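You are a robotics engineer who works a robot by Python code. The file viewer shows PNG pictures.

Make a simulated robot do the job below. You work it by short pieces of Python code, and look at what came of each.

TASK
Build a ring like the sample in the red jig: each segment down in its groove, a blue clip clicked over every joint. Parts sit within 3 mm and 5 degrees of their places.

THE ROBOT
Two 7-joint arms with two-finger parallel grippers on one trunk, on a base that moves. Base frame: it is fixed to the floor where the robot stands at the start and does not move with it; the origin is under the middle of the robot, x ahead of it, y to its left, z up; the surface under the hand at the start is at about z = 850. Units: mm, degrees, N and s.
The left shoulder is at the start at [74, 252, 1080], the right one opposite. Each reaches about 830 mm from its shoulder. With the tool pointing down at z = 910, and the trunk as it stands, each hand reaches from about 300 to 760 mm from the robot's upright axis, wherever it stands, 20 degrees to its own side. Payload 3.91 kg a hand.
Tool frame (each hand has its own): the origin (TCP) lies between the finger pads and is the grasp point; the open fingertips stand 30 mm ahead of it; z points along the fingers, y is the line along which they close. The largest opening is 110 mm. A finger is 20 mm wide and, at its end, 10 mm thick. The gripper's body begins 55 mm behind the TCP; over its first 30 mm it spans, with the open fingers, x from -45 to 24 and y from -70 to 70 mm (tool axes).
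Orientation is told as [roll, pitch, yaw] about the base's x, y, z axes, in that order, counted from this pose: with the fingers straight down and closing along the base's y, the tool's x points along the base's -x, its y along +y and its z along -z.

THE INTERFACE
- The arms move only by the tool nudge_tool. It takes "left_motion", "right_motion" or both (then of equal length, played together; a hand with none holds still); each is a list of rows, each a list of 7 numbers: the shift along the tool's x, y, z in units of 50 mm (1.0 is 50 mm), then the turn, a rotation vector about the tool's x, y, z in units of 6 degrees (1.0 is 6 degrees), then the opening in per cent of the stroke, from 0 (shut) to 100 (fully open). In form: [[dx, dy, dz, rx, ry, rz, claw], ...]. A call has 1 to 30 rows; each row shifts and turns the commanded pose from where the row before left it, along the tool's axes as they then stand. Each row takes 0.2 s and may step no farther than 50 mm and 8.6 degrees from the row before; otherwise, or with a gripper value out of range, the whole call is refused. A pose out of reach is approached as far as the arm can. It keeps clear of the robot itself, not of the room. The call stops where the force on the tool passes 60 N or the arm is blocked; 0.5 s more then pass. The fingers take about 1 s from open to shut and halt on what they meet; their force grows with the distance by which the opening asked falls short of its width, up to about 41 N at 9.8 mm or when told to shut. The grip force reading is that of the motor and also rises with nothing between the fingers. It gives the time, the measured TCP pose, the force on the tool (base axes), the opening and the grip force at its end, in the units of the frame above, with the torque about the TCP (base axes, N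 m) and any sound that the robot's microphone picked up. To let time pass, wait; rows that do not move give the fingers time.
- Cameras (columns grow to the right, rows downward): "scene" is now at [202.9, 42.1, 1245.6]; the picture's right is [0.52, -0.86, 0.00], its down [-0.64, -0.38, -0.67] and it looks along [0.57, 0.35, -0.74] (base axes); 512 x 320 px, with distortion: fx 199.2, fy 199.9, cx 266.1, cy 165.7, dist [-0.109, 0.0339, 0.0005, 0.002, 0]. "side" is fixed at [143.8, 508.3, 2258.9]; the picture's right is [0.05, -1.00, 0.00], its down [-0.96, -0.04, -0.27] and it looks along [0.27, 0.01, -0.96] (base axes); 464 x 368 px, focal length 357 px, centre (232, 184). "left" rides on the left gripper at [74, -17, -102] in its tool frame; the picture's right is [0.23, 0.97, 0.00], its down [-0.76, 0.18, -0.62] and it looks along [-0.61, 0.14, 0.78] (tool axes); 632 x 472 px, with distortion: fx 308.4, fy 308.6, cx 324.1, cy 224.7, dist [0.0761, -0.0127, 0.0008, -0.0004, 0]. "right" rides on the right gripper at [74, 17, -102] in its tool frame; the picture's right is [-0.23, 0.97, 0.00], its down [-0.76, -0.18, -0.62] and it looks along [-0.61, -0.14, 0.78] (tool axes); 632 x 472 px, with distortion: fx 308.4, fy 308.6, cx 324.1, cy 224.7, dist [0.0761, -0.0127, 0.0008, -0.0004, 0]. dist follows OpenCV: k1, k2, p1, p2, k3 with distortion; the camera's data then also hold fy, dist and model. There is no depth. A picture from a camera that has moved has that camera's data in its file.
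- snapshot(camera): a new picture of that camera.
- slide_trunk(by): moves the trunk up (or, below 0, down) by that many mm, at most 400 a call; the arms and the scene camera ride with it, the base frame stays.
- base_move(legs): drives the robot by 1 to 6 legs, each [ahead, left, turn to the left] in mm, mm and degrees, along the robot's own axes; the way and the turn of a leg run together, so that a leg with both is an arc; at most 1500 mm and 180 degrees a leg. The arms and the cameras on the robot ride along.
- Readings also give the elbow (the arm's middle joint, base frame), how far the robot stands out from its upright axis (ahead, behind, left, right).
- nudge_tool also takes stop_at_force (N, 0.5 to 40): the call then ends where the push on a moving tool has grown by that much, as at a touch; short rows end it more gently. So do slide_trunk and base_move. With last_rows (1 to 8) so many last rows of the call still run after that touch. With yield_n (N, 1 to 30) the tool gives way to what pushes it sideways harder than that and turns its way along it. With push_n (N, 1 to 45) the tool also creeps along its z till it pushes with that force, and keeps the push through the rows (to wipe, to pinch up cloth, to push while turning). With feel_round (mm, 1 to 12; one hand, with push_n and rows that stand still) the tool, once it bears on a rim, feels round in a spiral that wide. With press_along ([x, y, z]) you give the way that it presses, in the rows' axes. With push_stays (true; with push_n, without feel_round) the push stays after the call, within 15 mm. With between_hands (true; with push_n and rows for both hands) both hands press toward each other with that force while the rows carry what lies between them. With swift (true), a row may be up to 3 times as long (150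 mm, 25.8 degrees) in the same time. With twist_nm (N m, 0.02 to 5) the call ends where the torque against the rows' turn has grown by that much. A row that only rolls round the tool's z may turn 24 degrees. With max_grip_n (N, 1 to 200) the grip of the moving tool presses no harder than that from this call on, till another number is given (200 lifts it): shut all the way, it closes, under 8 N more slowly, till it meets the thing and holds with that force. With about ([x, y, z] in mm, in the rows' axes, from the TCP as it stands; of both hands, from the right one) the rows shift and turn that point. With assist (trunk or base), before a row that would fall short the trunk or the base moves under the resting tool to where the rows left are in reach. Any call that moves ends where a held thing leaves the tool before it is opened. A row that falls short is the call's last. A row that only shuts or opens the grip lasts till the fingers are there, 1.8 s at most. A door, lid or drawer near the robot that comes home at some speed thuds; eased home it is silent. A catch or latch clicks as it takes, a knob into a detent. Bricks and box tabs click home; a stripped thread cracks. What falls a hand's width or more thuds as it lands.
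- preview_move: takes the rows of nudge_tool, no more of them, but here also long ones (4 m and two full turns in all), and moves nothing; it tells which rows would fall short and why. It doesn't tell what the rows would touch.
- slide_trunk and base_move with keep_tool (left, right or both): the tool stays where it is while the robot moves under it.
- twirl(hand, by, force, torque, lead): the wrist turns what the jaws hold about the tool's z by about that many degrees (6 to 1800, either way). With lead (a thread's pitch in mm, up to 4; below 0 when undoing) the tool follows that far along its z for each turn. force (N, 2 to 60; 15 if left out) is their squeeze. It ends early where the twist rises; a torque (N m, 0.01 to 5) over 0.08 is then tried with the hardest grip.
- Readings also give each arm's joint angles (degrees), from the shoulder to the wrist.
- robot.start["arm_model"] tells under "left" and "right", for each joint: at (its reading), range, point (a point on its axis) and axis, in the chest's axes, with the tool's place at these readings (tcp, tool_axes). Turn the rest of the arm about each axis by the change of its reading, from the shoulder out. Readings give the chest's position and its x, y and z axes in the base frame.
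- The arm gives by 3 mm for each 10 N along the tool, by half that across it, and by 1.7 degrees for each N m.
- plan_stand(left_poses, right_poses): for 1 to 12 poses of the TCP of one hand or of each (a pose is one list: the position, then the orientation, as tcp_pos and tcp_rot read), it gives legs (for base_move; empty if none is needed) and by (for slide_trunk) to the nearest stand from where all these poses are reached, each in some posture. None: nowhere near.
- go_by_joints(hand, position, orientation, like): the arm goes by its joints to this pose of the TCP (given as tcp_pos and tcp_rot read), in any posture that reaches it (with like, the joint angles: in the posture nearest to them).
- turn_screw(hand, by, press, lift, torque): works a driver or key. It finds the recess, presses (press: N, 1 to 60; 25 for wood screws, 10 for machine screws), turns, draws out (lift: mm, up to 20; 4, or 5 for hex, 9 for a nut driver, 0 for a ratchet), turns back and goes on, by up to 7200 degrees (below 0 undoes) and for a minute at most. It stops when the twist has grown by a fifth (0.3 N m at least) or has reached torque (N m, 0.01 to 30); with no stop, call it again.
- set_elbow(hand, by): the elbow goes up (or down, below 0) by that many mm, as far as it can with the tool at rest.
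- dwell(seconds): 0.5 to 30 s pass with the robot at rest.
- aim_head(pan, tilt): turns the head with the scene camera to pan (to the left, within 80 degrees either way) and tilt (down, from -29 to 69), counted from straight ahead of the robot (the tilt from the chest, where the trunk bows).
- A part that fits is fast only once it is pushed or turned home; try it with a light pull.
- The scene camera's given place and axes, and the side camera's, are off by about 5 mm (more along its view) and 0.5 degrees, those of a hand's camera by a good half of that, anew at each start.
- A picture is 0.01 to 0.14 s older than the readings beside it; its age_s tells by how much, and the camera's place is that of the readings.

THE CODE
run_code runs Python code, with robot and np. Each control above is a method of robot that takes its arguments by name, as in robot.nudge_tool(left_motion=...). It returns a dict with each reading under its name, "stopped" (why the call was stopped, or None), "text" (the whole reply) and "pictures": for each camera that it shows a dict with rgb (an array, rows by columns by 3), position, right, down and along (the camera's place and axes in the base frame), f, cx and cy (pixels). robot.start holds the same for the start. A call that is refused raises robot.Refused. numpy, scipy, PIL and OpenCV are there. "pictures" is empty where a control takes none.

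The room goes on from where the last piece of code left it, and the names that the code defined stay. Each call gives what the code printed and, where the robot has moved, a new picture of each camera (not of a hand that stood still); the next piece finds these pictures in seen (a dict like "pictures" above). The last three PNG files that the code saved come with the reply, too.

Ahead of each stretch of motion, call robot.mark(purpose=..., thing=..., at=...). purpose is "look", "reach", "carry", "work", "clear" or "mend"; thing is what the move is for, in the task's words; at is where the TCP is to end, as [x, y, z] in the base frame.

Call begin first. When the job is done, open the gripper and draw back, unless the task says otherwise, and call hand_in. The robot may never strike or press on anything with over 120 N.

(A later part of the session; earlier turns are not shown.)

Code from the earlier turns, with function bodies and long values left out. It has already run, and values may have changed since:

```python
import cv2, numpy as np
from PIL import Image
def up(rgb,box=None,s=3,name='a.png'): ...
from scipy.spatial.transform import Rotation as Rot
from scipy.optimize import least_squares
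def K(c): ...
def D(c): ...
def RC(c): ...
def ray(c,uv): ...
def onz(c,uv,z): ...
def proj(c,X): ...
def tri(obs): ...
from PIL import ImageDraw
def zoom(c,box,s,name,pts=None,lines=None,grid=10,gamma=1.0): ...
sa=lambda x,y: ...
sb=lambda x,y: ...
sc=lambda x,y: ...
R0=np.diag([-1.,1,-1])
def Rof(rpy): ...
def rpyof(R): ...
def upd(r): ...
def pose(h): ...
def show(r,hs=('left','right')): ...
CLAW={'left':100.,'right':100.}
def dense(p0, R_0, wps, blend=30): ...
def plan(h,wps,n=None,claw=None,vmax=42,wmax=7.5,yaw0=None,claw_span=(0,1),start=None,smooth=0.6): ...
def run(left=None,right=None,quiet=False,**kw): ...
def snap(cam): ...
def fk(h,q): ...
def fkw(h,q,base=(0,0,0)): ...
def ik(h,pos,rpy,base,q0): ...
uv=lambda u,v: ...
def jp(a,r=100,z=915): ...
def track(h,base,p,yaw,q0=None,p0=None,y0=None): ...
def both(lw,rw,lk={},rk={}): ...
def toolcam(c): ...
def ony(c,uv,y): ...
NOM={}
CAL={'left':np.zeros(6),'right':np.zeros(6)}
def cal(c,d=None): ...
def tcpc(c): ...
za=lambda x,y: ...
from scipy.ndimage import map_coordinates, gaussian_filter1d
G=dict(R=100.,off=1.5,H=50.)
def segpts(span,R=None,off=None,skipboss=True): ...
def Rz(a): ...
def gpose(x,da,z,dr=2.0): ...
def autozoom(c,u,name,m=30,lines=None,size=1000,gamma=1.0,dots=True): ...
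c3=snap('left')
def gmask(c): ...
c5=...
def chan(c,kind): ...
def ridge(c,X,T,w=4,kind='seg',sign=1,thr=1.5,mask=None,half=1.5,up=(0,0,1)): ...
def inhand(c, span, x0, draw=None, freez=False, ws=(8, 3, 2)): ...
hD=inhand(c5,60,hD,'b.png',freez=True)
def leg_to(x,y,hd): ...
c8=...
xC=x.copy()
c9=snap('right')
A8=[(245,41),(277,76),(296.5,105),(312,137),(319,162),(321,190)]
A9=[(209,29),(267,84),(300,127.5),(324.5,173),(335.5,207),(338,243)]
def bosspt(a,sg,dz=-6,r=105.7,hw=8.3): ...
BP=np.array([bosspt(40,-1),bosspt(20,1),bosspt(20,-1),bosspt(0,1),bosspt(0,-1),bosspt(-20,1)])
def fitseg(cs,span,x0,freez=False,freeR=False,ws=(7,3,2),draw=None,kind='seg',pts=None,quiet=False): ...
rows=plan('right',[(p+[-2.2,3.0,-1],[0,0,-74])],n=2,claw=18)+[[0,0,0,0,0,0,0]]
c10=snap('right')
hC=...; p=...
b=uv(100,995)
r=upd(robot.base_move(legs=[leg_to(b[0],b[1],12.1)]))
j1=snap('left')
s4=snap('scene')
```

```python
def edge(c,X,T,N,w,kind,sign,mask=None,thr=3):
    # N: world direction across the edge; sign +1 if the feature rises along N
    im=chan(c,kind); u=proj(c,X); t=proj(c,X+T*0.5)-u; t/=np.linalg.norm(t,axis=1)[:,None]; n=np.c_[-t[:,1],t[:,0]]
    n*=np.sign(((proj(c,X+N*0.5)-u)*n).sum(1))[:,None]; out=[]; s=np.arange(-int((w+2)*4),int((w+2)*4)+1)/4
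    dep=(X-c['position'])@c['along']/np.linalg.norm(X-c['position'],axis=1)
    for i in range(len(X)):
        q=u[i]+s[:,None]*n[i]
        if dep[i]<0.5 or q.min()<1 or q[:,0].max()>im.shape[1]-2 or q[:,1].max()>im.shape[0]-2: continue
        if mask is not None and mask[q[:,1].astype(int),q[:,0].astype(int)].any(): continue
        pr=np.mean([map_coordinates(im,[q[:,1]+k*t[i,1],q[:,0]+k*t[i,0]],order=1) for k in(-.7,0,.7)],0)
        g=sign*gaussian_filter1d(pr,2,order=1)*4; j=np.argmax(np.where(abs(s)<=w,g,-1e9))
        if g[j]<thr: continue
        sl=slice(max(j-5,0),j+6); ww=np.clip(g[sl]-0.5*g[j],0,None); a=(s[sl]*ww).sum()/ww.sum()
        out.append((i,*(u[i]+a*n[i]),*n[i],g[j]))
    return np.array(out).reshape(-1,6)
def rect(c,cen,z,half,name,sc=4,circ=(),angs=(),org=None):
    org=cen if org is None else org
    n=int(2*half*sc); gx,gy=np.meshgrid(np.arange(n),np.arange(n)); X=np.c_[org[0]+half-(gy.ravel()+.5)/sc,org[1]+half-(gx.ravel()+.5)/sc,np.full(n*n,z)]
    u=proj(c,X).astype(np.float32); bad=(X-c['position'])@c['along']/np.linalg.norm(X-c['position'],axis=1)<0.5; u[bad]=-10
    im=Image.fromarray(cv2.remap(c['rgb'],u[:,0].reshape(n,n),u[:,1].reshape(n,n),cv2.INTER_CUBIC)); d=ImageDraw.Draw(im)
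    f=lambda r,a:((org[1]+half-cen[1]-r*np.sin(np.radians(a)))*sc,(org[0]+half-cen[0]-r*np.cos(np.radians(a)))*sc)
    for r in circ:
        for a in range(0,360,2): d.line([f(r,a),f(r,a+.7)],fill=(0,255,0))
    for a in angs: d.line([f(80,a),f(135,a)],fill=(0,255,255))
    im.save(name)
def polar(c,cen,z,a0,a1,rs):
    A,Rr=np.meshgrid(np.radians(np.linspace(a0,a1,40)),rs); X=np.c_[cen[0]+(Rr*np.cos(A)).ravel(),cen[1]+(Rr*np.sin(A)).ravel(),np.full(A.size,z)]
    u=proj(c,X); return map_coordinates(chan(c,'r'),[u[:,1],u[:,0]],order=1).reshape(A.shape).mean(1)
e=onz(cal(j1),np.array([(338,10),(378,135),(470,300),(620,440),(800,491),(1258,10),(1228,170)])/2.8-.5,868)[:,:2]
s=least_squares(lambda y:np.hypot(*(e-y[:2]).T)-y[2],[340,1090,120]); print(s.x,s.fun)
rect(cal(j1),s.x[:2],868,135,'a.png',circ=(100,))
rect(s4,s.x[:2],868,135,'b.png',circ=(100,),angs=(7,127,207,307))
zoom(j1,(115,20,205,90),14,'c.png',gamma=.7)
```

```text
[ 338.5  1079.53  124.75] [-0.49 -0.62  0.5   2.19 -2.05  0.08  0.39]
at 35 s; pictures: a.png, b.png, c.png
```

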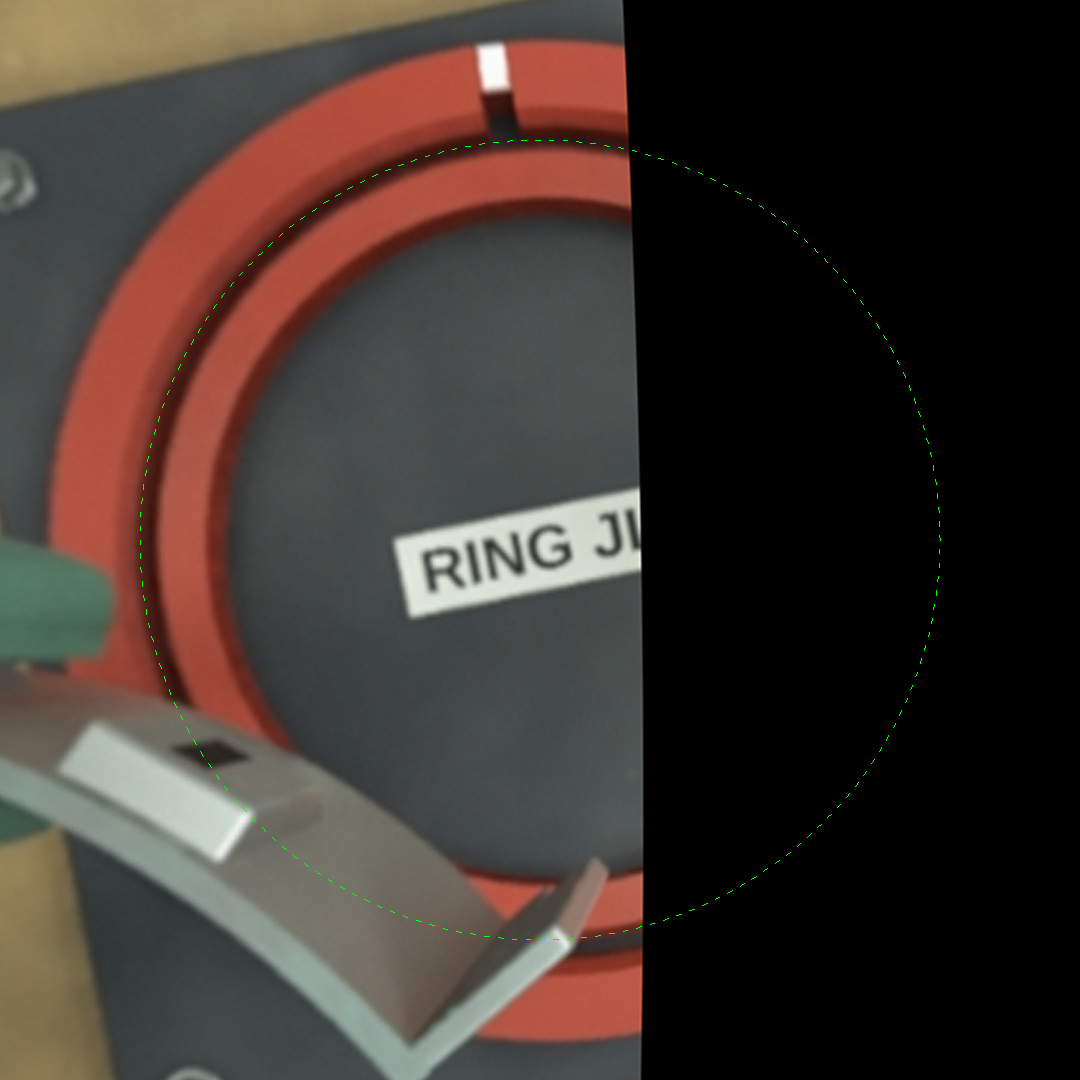

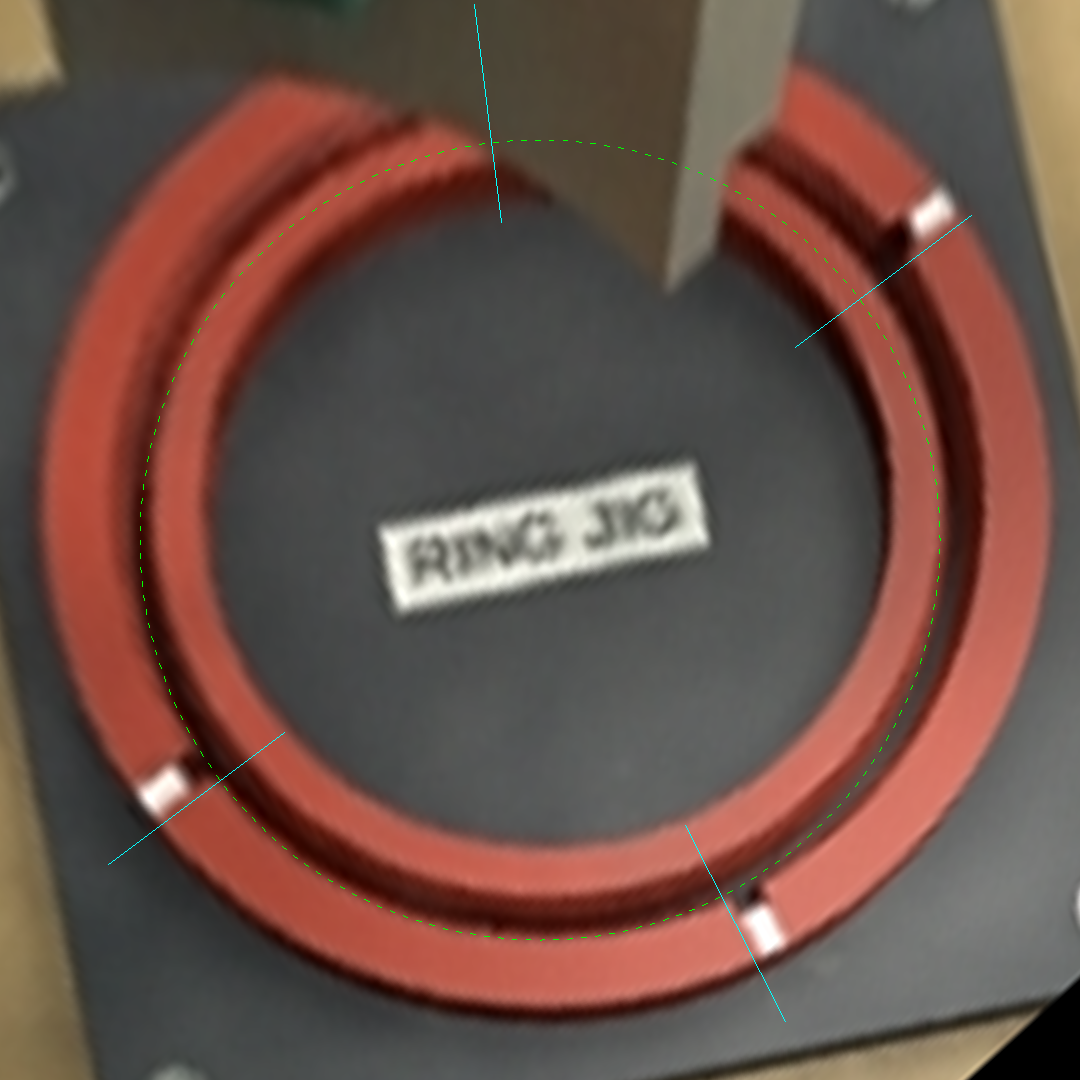

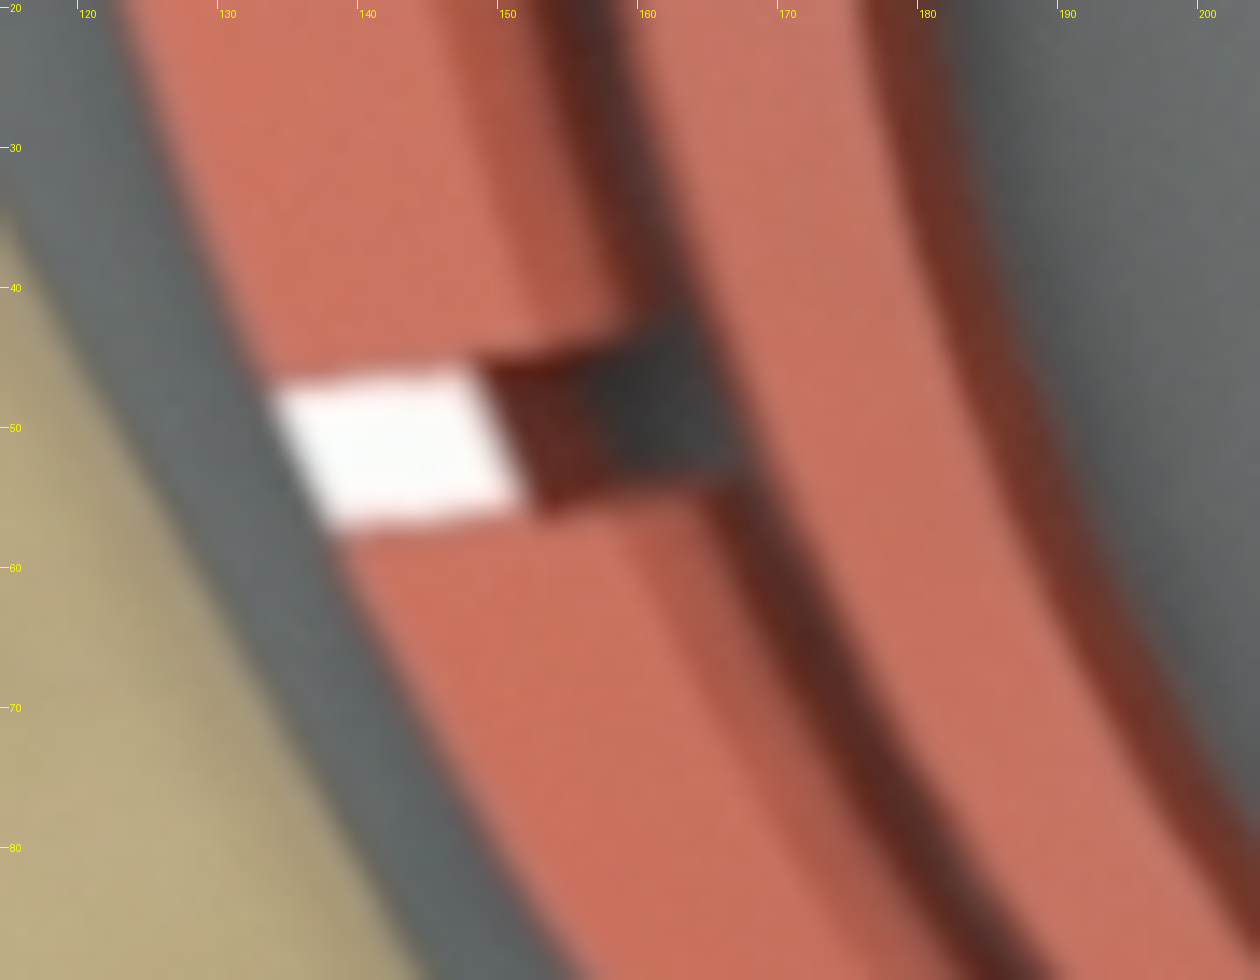

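```python
JR=dict(R1=85.,R4=125.,hw=3.7)
JA=np.array([0,120,200,300.])
def segmask(c,h,span,m=None):
    # h: pose of the segment in the upright hand frame
    p,R=tcpc(c); return segmaskw(c,R@R0@Rz(h[3]),R@R0@h[:3]+p,span,m)
def segmaskw(c,M,o,span,m=None):
    m=(gmask(c) if m is None else m).astype(np.uint8); cc=cal(c)
    def fill(B):
        W=np.array(B)@M.T+o
        if (((W-cc['position'])@cc['along']/np.linalg.norm(W-cc['position'],axis=1))>0.45).all(): cv2.fillConvexPoly(m,cv2.convexHull(proj(cc,W).astype(np.int32)),1)
    pt=lambda r,a,z:[r*np.cos(np.radians(a)),r*np.sin(np.radians(a)),z]
    for a in np.arange(-span/2,span/2,2): fill([pt(r,b,z) for r in(97.8,102.3) for b in(a,a+2) for z in(0.5,-50.5)])
    for a in np.arange(-span/2+20,span/2-19,20): fill([pt(r,b,z) for r in(100,106.8) for b in(a-5,a+5) for z in(-5,-26)])
    for sg in(-1,1):
        for r2,z2 in((121,-38),(110,-50.5)): fill([pt(r,sg*b,z) for r in(98,r2) for b in(span/2+.3,span/2-2.2) for z in(0.5,z2)])
    return m>0
def jigfeat(y):
    R1,R4,hw=y[4:7]; out={}
    a=np.arange(0,360,2.); d=abs((a[:,None]-JA+180)%360-180).min(1)
    def circ(r,a):
        t=np.radians(a+y[3]); e=np.c_[np.cos(t),np.sin(t),0*t]; return y[:3]+r*e,np.c_[-e[:,1],e[:,0],0*t],e
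    out['in']=circ(R1,a); out['out']=circ(R4,a[d>4])
    X=[];T=[];N=[]
    for A in JA:
        t=np.radians(A+y[3]); e=np.array([np.cos(t),np.sin(t),0]); n=np.array([-e[1],e[0],0])
        for sg in(-1,1):
            for r in np.arange(115,122.1,1.4): X.append(y[:3]+r*e+sg*hw*n+[0,0,0.2]); T.append(e); N.append(sg*n)
    out['mark']=(np.array(X),np.array(T),np.array(N)); return out
def jigobs(c,y,w):
    F=jigfeat(y); cc=cal(c) if c['cam'] in CAL else c; m=c.get('mask'); ob={}
    ob['in']=edge(cc,*F['in'],w,'r',1,m,12); ob['out']=edge(cc,*F['out'],w,'r',-1,m,12); ob['mark']=edge(cc,*F['mark'],w,'b',-1,m,20)
    return ob
def jigres(cc,F,ob): return np.concatenate([((proj(cc,F[k][0][o[:,0].astype(int)])-o[:,1:3])*o[:,3:5]).sum(1) for k,o in ob.items()])
rob=lambda a,s=0.3:np.sign(a)*np.sqrt(2*s*s*(np.sqrt(1+a*a/s/s)-1))
def fitjig(cs,y0,freez=True,freeR=False,ws=(6,3,2,2),draw=None,quiet=False):
    y=np.r_[y0[:4],JR['R1'],JR['R4'],JR['hw']].astype(float)
    for w in ws:
        yi=y.copy(); ob=[jigobs(c,y,w) for c in cs]; cc=[cal(c) if c['cam'] in CAL else c for c in cs]
        def f(v):
            F=jigfeat(v); return np.concatenate([jigres(c,F,o) for c,o in zip(cc,ob)])
        s=least_squares(lambda v:np.r_[rob(f(v)),(v-yi)*np.array([.05,.05,.05 if freez else 100,.1,.05 if freeR else 100,.05 if freeR else 100,3])],y); y=s.x
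    if not quiet: print('jig',y,[{k:len(v) for k,v in o.items()} for o in ob],'med',np.median(abs(f(y))).round(2))
    if draw:
        F=jigfeat(y); u=np.concatenate([proj(cc[-1],F[k][0][o[:,0].astype(int)]) for k,o in ob[-1].items()]); autozoom(cs[-1],u,draw,size=1500)
    return y,ob
j1['mask']=segmask(j1,hD,60)
J,_=fitjig([j1],[338.5,1077.5,868,7],False,True)
fitjig([s4],[350,1079,868,7],False,True)
def place(h,J,mid,dz):
    # TCP pose that puts the held segment over the groove; dz: height of its lower edge above the jig's top
    yaw=J[3]+mid-h[3]; p=np.r_[J[:2],J[2]+dz+G['H']]-Rz(yaw)@h[:3]; return p,(yaw+180)%360-180
hD=inhand(j1,60,hD,freez=True,ws=(3,2))
p,yaw=place(hD,J,-30,30); print(p,yaw)
robot.mark(purpose='carry',thing='shortest segment',at=list(p-[0,0,42]))
r=run(left=plan('left',[(p+[-5,0,25],[0,0,yaw]),(p,[0,0,yaw])],vmax=32)); j2=snap('left'); j2['mask']=segmask(j2,hD,60)
JR.update(R1=J[4],R4=J[5])
fitjig([j2],J,draw='a.png'); J2,_=fitjig([j1,j2],J,True,True)
```

```text
jig [ 338.25 1077.2   868.      6.73   85.85  125.07    3.37] [{'in': 69, 'out': 53, 'mark': 12}] med 0.06
jig [ 347.73 1077.76  868.      6.9    86.41  125.79    3.42] [{'in': 162, 'out': 139, 'mark': 35}] med 0.06
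fit [  0.81 101.89  -1.51 -96.84 100.     1.75] n [31] flange [9] med 0.05
[ 435.75 1047.6   949.51] 73.56850866406049
t 37.0 stopped None base [-122.6, 1006.6, 12.2] chest [-65.6, 1020.7, 1090.2]
  left [433.3, 1046.8, 948.2] [0.4, -0.1, 73.7] F [0.7, -0.5, -2.6] T [-0.02, -0.03, 0.01] w 8.2 g 40.6 q [133.6, -7.1, -99.5, 59.0, 106.3, -87.4, 125.8] el [223.5, 1270.6, 1145.5]
   left joints allow a turn about the tool's z of [290.0, -50.0]
jig [ 336.11 1076.63  868.08    6.54   85.86  125.07    3.39] [{'in': 92, 'out': 48, 'mark': 16}] med 0.17
jig [ 337.58 1076.48  869.31    6.98   85.89  123.94    3.34] [{'in': 66, 'out': 52, 'mark': 12}, {'in': 92, 'out': 48, 'mark': 12}] med 0.35
at 37 s; pictures: scene, left, side, a.png
```

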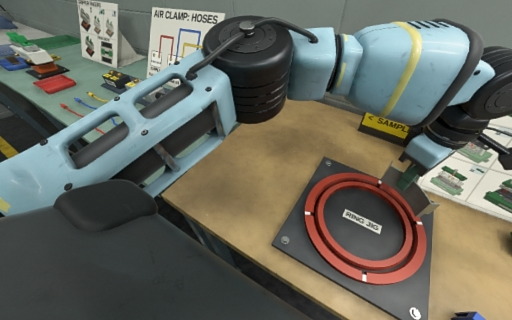

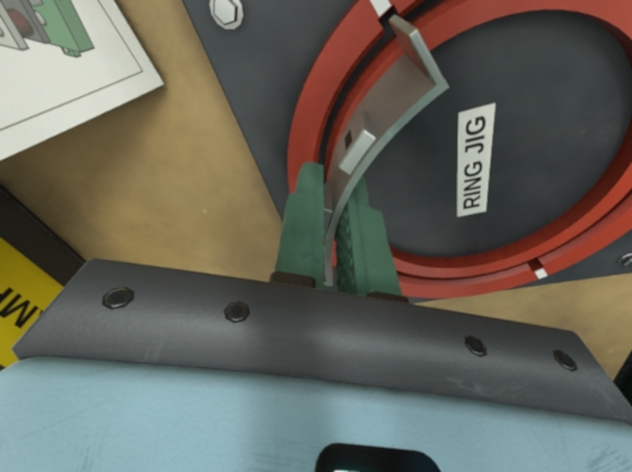

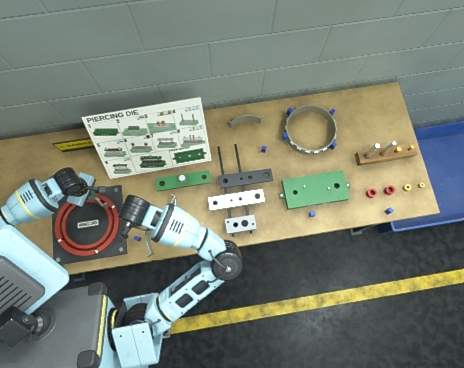

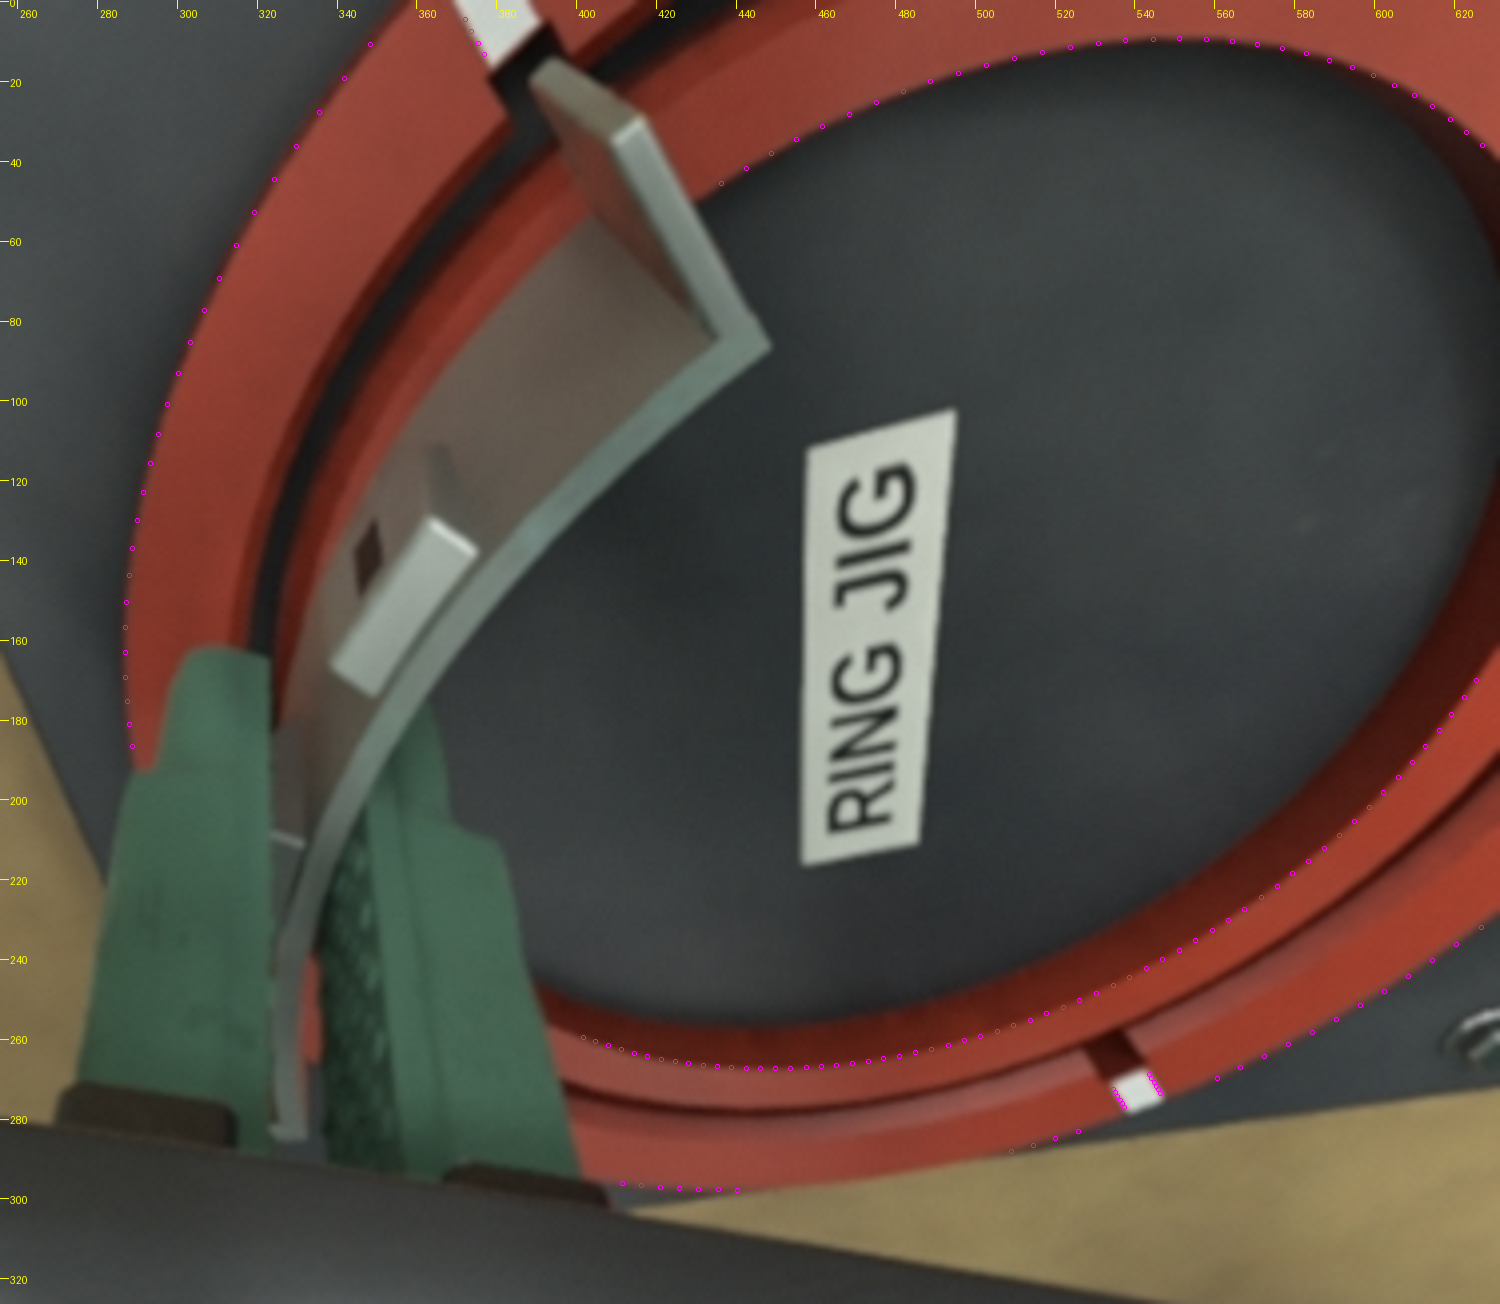

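```python
def handcam(c):
    n=dict(NOM[c['cam']]); n.update(rgb=c['rgb'],cam=c['cam'],w=c['w'],maskf=c.get('maskf',False))
    if 'mask' in c: n['mask']=c['mask']
    for k in('position','right','down','along'): n[k]=R0@n[k]
    return n
def M6(v): return Rot.from_euler('zyx',[v[3],v[5],v[4]],degrees=True).as_matrix()   # v = x,y,z,yaw,rx,ry
def incam(n,v):
    M=M6(v); e=dict(n); e['position']=M.T@(n['position']-v[:3])
    for k in('right','down','along'): e[k]=M.T@n[k]
    return e
def jig6(c,J,ws=(6,3,2,2),freeR=False,draw=None,tw=1.0):
    # pose of the jig in the upright hand frame
    p,R=tcpc(c); Hn=R@R0; M=Hn.T@Rz(J[3]); e=Rot.from_matrix(M).as_euler('zyx',degrees=True); v=np.r_[Hn.T@(J[:3]-p),e[0],e[2],e[1],JR['R1'],JR['hw']]; v0=v.copy(); n=handcam(c)
    for w in ws:
        vi=v.copy(); ob=jigobs(incam(n,v),np.r_[0,0,0,0,v[6],JR['R4'],v[7]],w)
        f=lambda v:jigres(cal(incam(n,v)),jigfeat(np.r_[0,0,0,0,v[6],JR['R4'],v[7]]),ob)
        s=least_squares(lambda v:np.r_[rob(f(v)),(v-vi)*np.array([.05,.05,.05,.1,.1,.1,.05 if freeR else 100,3]),(v-v0)[4:6]*tw],v); v=s.x
    print('jig6',v,{k:len(o) for k,o in ob.items()},'med',np.median(abs(f(v))).round(2),'tilt prior',v0[4:6],'world',Hn@v[:3]+p,(v[3]+rpyof(R)[2]).round(2))
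    if draw:
        F=jigfeat(np.r_[0,0,0,0,v[6],JR['R4'],v[7]]); u=np.concatenate([proj(cal(incam(n,v)),F[k][0][o[:,0].astype(int)]) for k,o in ob.items()]); autozoom(c,u,draw,size=1500)
    return v
for c in(j1,j2): v=jig6(c,J,freeR=True,tw=.1)
x,ob=fitseg([handcam(c5)],60,hD,True,ws=(3,2)); o=ob[0]; print('widths wall',np.median(o[o[:,0]<30,5]),'flange',o[o[:,0]>=30,5])
c3['maskf']=False
x,ob=fitseg([handcam(c3)],60,[7,102,-3,-100],True,True,ws=(8,3,2)); o=ob[0]; print('widths wall',np.median(o[o[:,0]<30,5]),'flange',o[o[:,0]>=30,5])
zoom(j2,(312,255,352,295),22,'a.png',grid=5)
zoom(c5,(380,5,456,100),12,'b.png',grid=5,gamma=.8)
zoom(j2,(360,0,456,100),12,'c.png',grid=5,gamma=.6)
```

```text
jig6 [ -29.64  -39.65 -193.26  -70.63   -0.02   -0.47   85.99    3.36] {'in': 69, 'out': 53, 'mark': 12} med 0.05 tilt prior [ 0.33 -0.21] world [ 337.97 1077.06  867.71] 6.74
jig6 [  0.86 101.4  -80.03 -67.1   -0.56   0.01  86.02   3.36] {'in': 91, 'out': 48, 'mark': 15} med 0.07 tilt prior [-0.23 -0.07] world [ 336.13 1076.72  868.36] 6.56
fit [  0.87 102.05  -2.11 -96.82 100.     1.75] n [39] flange [9] med 0.07
widths wall 3.1077206665843455 flange [2.63 2.64 2.71 2.66 2.63 2.62 2.59 2.59 2.59]
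fit [   5.79  100.14   -3.12 -100.01   99.61    1.47] n [46] flange [16] med 0.06
widths wall 3.1554778333254534 flange [2.72 2.71 2.59 2.56 2.58 2.52 2.56 2.52 2.51 3.26 3.2  3.2  3.23 3.23 3.23 3.17]
at 37 s; pictures: a.png, b.png, c.png
```

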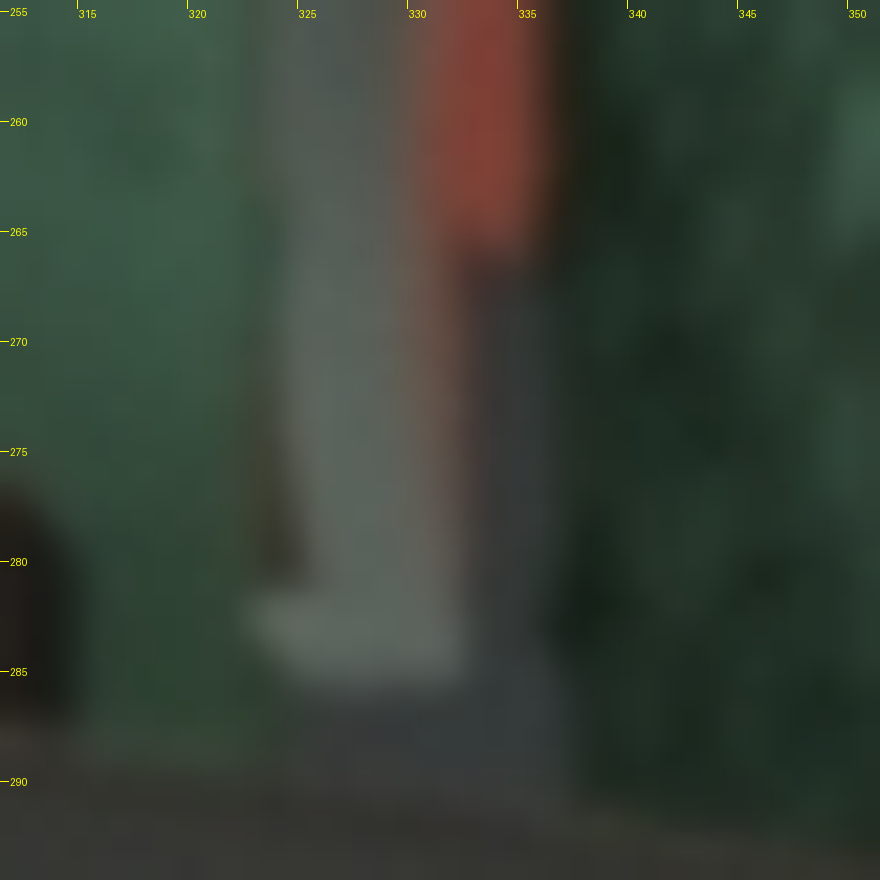

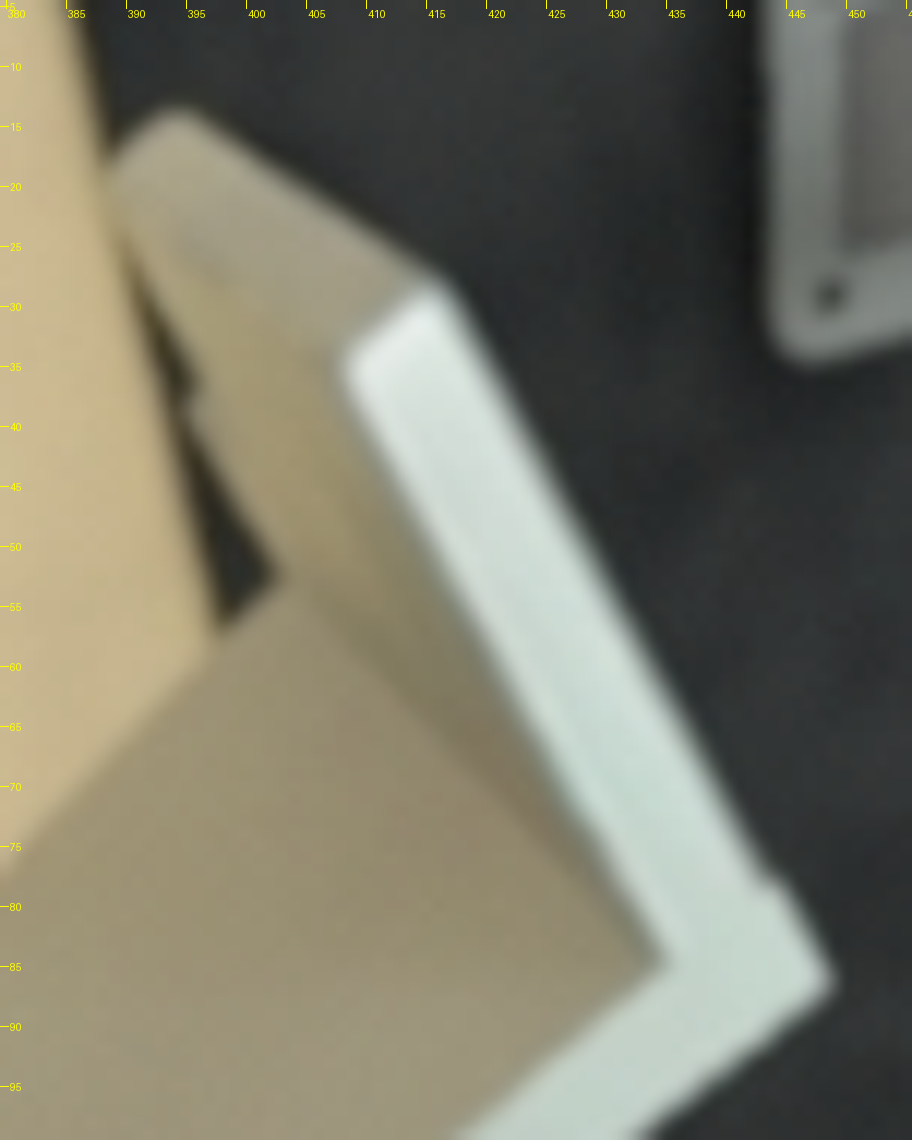

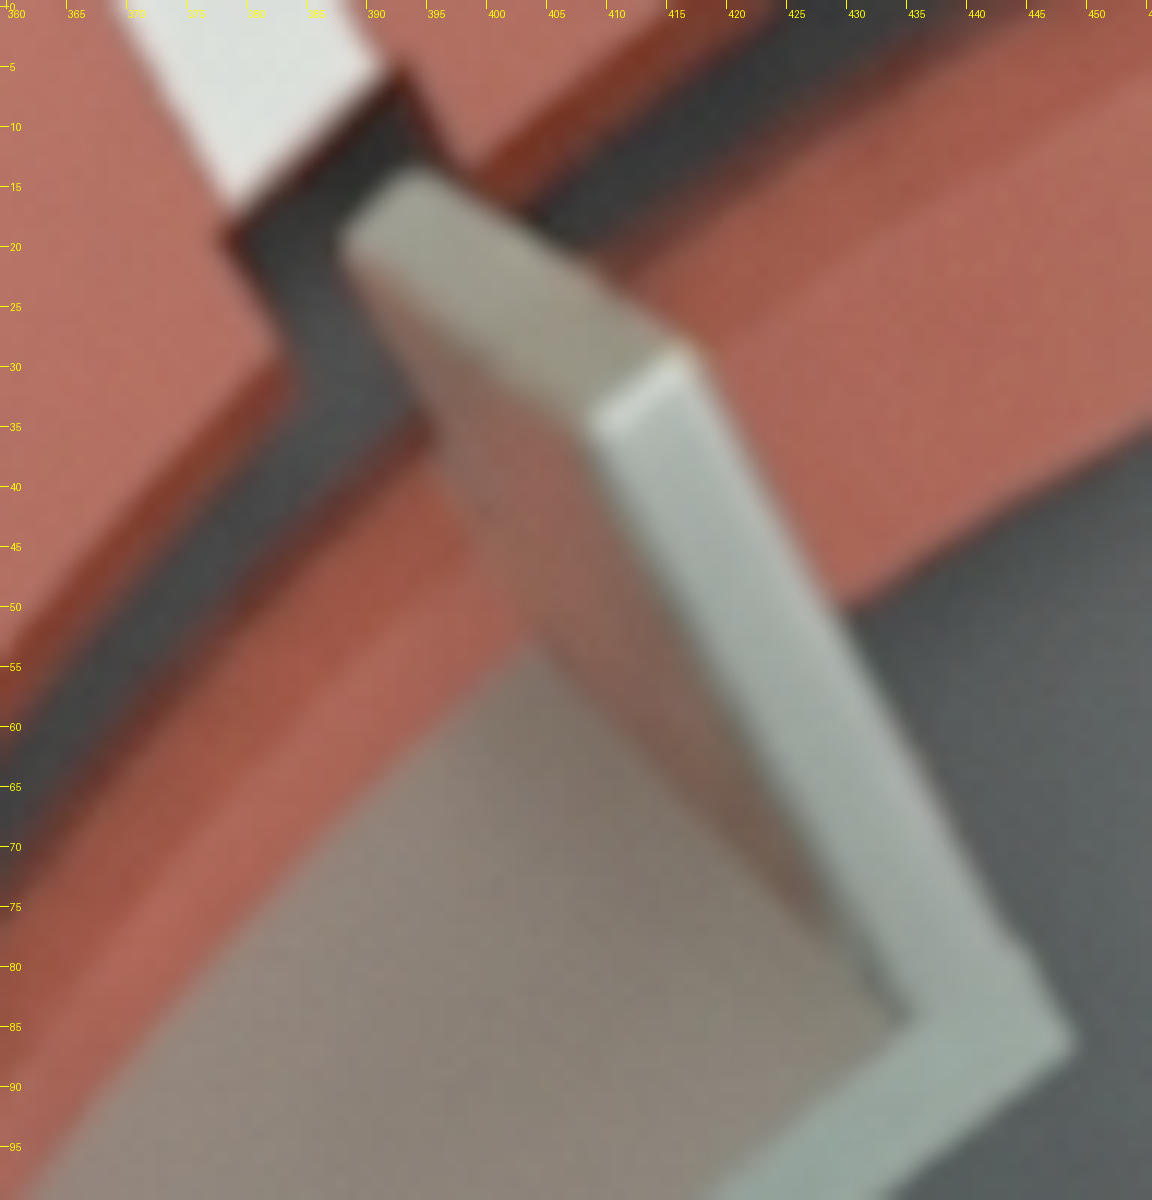

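```python
JR.update(R1=86.,R4=125.,hw=3.36); G['off']=1.7
def endpt(span,sg,r,off,z):
    t=np.radians(sg*span/2); e=np.array([np.cos(t),np.sin(t),0]); n=-sg*np.array([-np.sin(t),np.cos(t),0]); return r*e+off*n+[0,0,z]
def seg6(c,span,v0,pts=None,bottom=None,ws=(3,2,2),tw=1.0,tprior=(0,0),draw=None,zprior=None):
    n=handcam(c); v=np.array(v0,float); m=gmask(n)
    X,T=segpts(span)
    for w in ws:
        vi=v.copy(); cc=cal(incam(n,v)); o=ridge(cc,X,T,w,mask=m); E=[(X,o)]
        if bottom:
            a=np.radians(bottom[0]); e=np.c_[np.cos(a),np.sin(a),0*a]; XB=101.5*e+[0,0,-G['H']]
            E.append((XB,edge(cc,XB,np.c_[-e[:,1],e[:,0],0*a],e,w,bottom[1],bottom[2],m,3)))
        def f(v):
            cc=cal(incam(n,v)); e=[((proj(cc,X_[o[:,0].astype(int)])-o[:,1:3])*o[:,3:5]).sum(1) for X_,o in E]
            if pts: e.append((proj(cc,np.array([p[0] for p in pts]))-np.array([p[1] for p in pts])).ravel())
            return np.concatenate(e)
        s=least_squares(lambda v:np.r_[rob(f(v)),(v-vi)*.1,(v[4:6]-tprior)*tw,0 if zprior is None else (v[2]-zprior)*.5],v); v=s.x
    print('seg6',v,[len(o) for _,o in E],'med',np.median(abs(f(v))).round(2),f(v)[-2*len(pts):] if pts else '')
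    if draw:
        X2,_=segpts(span,skipboss=False); X2=np.r_[X2,[bosspt(a,s_) for a in np.arange(-span/2+20,span/2-19,20) for s_ in(-1,1)]]
        if bottom: X2=np.r_[X2,XB]
        autozoom(c,proj(cal(incam(n,v)),X2),draw)
    return v
pD=[(endpt(60,-1,101.5,2.95,-50),(402.8,52.6)),(endpt(60,-1,101.5,2.95,0),(434.8,85)),(endpt(60,1,98.5,.15,0),(332.6,285.4)),(endpt(60,1,101.5,2.95,0),(325.4,281.6)),(endpt(60,-1,98.5,.15,0),(448.9,86.7)),
    (endpt(60,-1,119.5,2.95,0),(407.7,35)),(endpt(60,-1,119.5,.45,0),(415.8,27.4))]
vD=seg6(c5,60,np.r_[hD[:4],0,0],pD,(np.arange(-23,-8),'r',1),tprior=(-.34,-.1),tw=.5)
vD=seg6(j2,60,vD,pD,(np.arange(-26,-10),'red',1),tprior=(-.34,-.1),tw=.5,draw='a.png')
cc=cal(incam(handcam(c5),vD)); 
for z in(-32,-34,-36,-38): print(z,proj(cc,endpt(60,-1,119.5,2.95,z)),(387.6,19.3))
print('tab',np.hypot(*onz(cc,(394.6,38.5),-50)[:2]))
vj=jig6(j2,J,tw=.3); cj=cal(incam(handcam(j2),vj)); q=onz(cj,[(377.3,19.5),(393,4.2),(382.5,28.5),(398.5,13.5)],0)@Rz(-60); print('notch',q)
def rel(vs,vj,mid,span):
    # held segment's lower corners and middle in jig polar terms
    M=M6(vj).T@M6(vs); o=M6(vj).T@(vs[:3]-vj[:3])
    for a in(-span/2,0,span/2):
        q=Rz(-(mid+a))@(M@np.array([100*np.cos(np.radians(a)),100*np.sin(np.radians(a)),-G['H']])+o)-[100,0,0]; print('  at',a,'radial,tangential,z',q)
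rel(vD,vj,-30,60)
```

```text
seg6 [  2.07 102.34  -4.05 -97.31  -0.38  -0.64] [39, 15] med 0.1 [ 0.22  1.14  0.71  0.16 -0.22 -0.83  0.13 -0.08 -0.44  0.04 -1.49 -3.49 -1.49 -3.07]
seg6 [  2.02 102.45  -4.22 -97.29  -0.47  -0.54] [37, 16] med 0.16 [ 0.35  0.91  1.03  0.22  0.02 -0.95  0.38 -0.19 -0.12  0.09 -1.15 -3.41 -1.14 -3.  ]
-32 [387.86  18.68] (387.6, 19.3)
-34 [386.97  18.06] (387.6, 19.3)
-36 [386.09  17.45] (387.6, 19.3)
-38 [385.24  16.86] (387.6, 19.3)
tab 108.64659455463288
jig6 [  0.84 101.34 -79.96 -67.1   -0.55   0.01  86.     3.34] {'in': 91, 'out': 48, 'mark': 16} med 0.07 tilt prior [-0.23 -0.07] world [ 336.18 1076.68  868.44] 6.57
notch [[113.06   4.48   0.  ]
 [113.16  -4.09   0.  ]
 [108.5    4.48   0.  ]
 [108.54  -4.28   0.  ]]
  at -30.0 radial,tangential,z [-1.36  0.71 25.04]
  at 0 radial,tangential,z [-0.66  1.25 25.48]
  at 30.0 radial,tangential,z [ 0.22  1.36 25.98]
at 37 s; pictures: a.png
```

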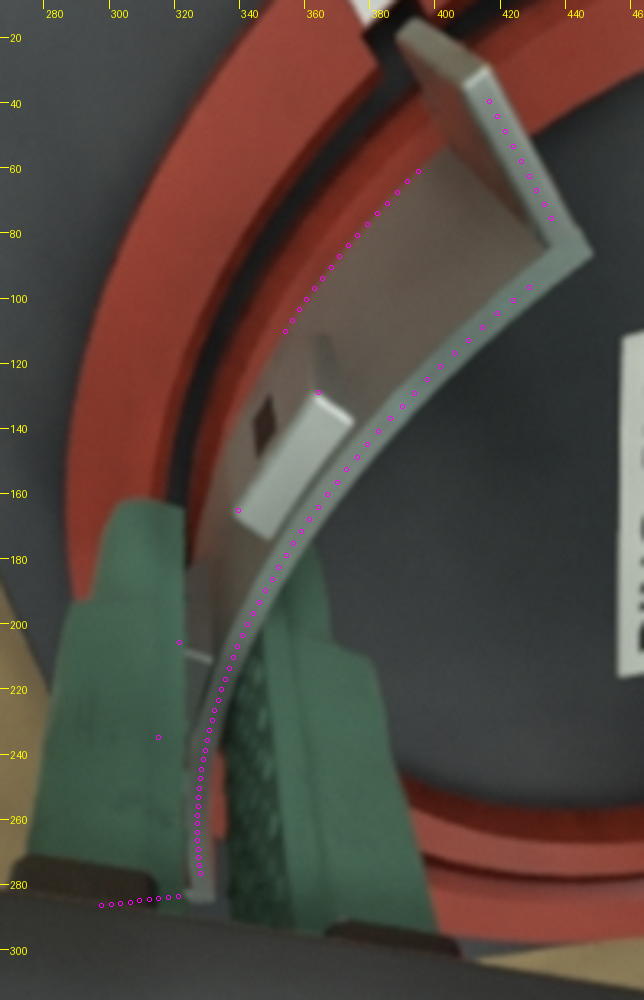

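```python
pD[5]=(endpt(60,-1,118.5,2.95,0),(407.7,35)); pD[6]=(endpt(60,-1,118.5,.45,0),(415.8,27.4))
vD=seg6(c5,60,vD,pD,(np.arange(-23,-8),'r',1),tprior=(-.34,-.1),tw=1)
def servo(vs,vj,Md,od):
    # Md, od: wished pose of the held part in the jig frame -> shift and turn of the hand (upright hand frame)
    M=M6(vj)@Md@M6(vs).T; o=M6(vj)@od+vj[:3]-M@vs[:3]; return o,M
def relrows(h,steps,claw=None):
    # steps: list of (o,M,n), all told from the present hand frame
    rows=[]; p=np.zeros(3); R=R0.copy(); pa=np.zeros(3); ra=np.zeros(3)
    for o,M,n in steps:
        rb=Rot.from_matrix(M).as_rotvec()
        for i in range(1,n+1):
            a=i/n; p2=pa+(o-pa)*a; R2=Rot.from_rotvec(ra+(rb-ra)*a).as_matrix()@R0
            rows.append([*map(float,R.T@(p2-p)/50),*map(float,Rot.from_matrix(R.T@R2).as_rotvec(degrees=True)/6),float(CLAW[h] if claw is None else claw)]); p,R=p2,R2
        pa,ra=o,rb
    return rows
def segt(vs,vj,mid,dz,dr=0,dt=0): return servo(vs,vj,Rz(mid+np.degrees(dt/100)),Rz(mid)@[dr,0,dz+G['H']])
rel(vD,vj,-30,60)
o,M=segt(vD,vj,-30,3); print(o,Rot.from_matrix(M).as_rotvec(degrees=True))
r=run(left=relrows('left',[(o,M,3)])); j3=snap('left'); j3['mask']=segmask(j3,vD,60)
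J[:4]=[336.2,1076.7,868.3,6.6]
vj=jig6(j3,J,tw=.3); rel(vD,vj,-30,60)
zoom(j3,(280,0,500,300),4,'a.png',grid=20,gamma=.7)
```

```text
seg6 [  1.65 102.24  -3.26 -97.12  -0.15  -0.36] [39, 15] med 0.08 [ 0.71  0.41  0.71  0.08 -0.11 -0.58  0.21  0.16 -0.31 -0.06 -0.12 -0.54 -0.08 -0.12]
  at -30.0 radial,tangential,z [-1.09  0.54 25.75]
  at 0 radial,tangential,z [-0.65  1.   25.93]
  at 30.0 radial,tangential,z [-0.04  1.19 26.32]
[ -0.73  -0.37 -22.98] [-0.4   0.38  0.02]
t 37.8 stopped None base [-122.6, 1006.6, 12.2] chest [-65.6, 1020.6, 1090.3]
  left [436.0, 1047.8, 925.0] [-0.1, 0.1, 73.9] F [-0.5, 0.1, -1.4] T [0.04, 0.01, 0.01] w 8.2 g 41.4 q [131.4, -6.7, -100.2, 59.9, 104.5, -85.2, 126.3] el [226.1, 1272.6, 1132.5]
   left joints allow a turn about the tool's z of [290.0, -50.0]
jig6 [ -0.4  103.52 -56.44 -67.15  -0.12  -0.23  86.     3.31] {'in': 76, 'out': 31, 'mark': 15} med 0.07 tilt prior [ 0.16 -0.17] world [ 337.54 1076.49  869.02] 6.6
  at -30.0 radial,tangential,z [-0.31  2.8   3.08]
  at 0 radial,tangential,z [1.11 2.59 3.2 ]
  at 30.0 radial,tangential,z [2.23 1.69 3.32]
at 38 s; pictures: scene, left, side, a.png
```

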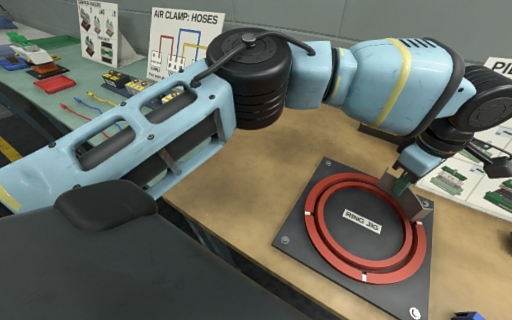

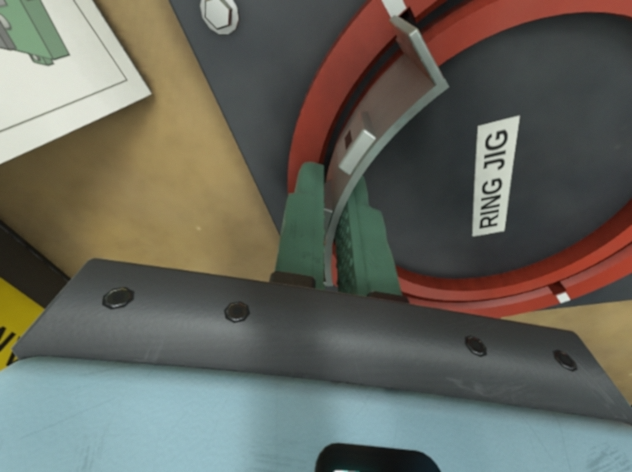

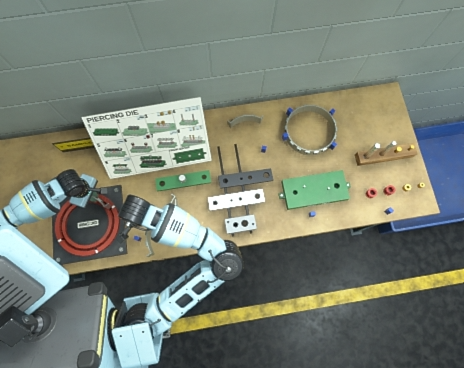

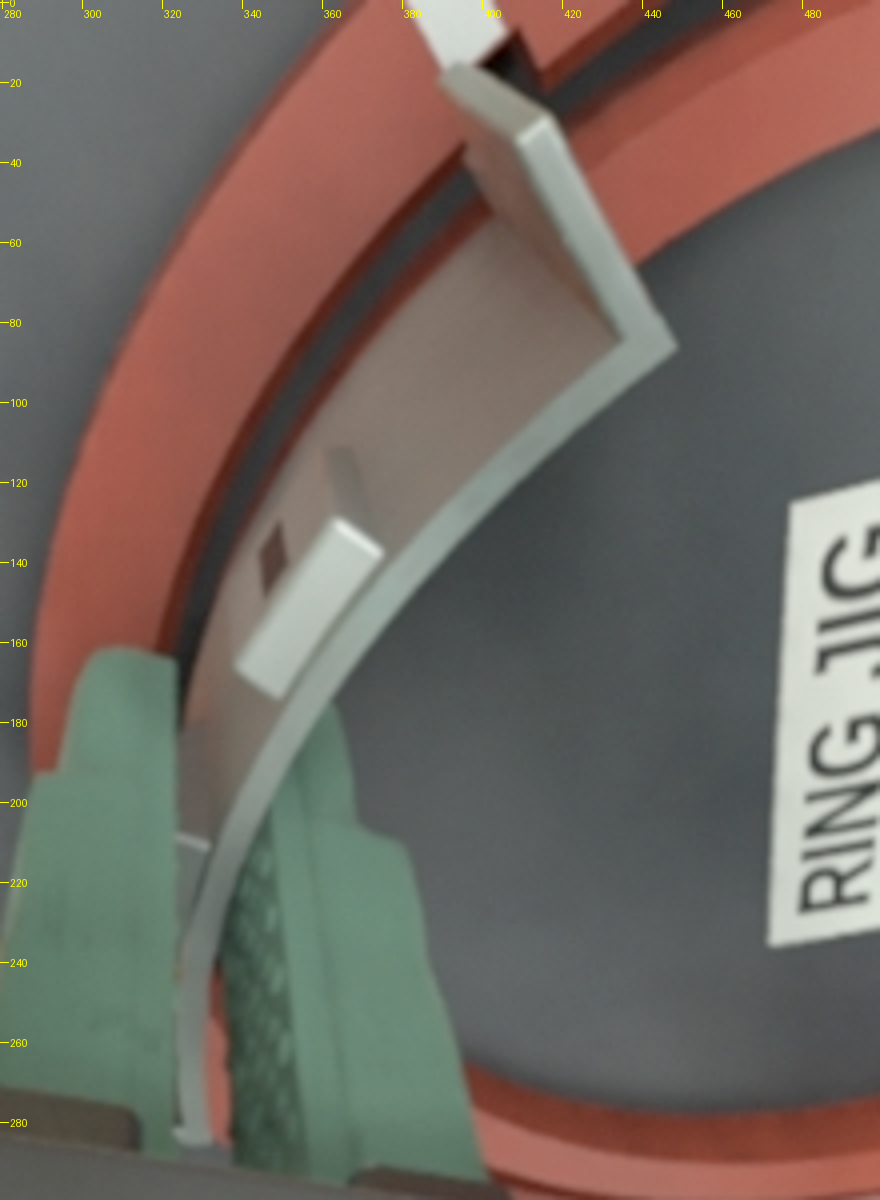

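```python
o,M=segt(vD,vj,-30,1.2,dr=-0.3); print(o,Rot.from_matrix(M).as_rotvec(degrees=True))
r=run(left=relrows('left',[(o,M,1),(o,M,1)])); j4=snap('left'); j4['mask']=segmask(j4,vD,60)
vj=jig6(j4,J,tw=.3); rel(vD,vj,-30,60)
```

```text
[-2.26  1.68 -2.04] [ 0.03  0.13 -0.03]
t 38.3 stopped None base [-122.6, 1006.6, 12.2] chest [-65.5, 1020.5, 1090.3]
  left [434.6, 1044.5, 925.0] [0.0, 0.6, 73.9] F [1.3, 0.1, 0.4] T [0.05, -0.09, -0.02] w 8.2 g 41.0 q [131.2, -6.7, -100.0, 60.1, 104.6, -85.0, 126.5] el [222.9, 1276.2, 1131.9]
   left joints allow a turn about the tool's z of [300.0, -50.0]
jig6 [  2.65 102.74 -55.54 -67.2   -0.18  -0.66  86.     3.32] {'in': 76, 'out': 30, 'mark': 14} med 0.06 tilt prior [ 0.03 -0.65] world [ 336.67 1076.25  868.83] 6.59
  at -30.0 radial,tangential,z [ 0.91 -0.    2.56]
  at 0 radial,tangential,z [ 0.72 -0.44  2.3 ]
  at 30.0 radial,tangential,z [ 0.34 -0.72  2.04]
at 38 s; pictures: scene, side
```

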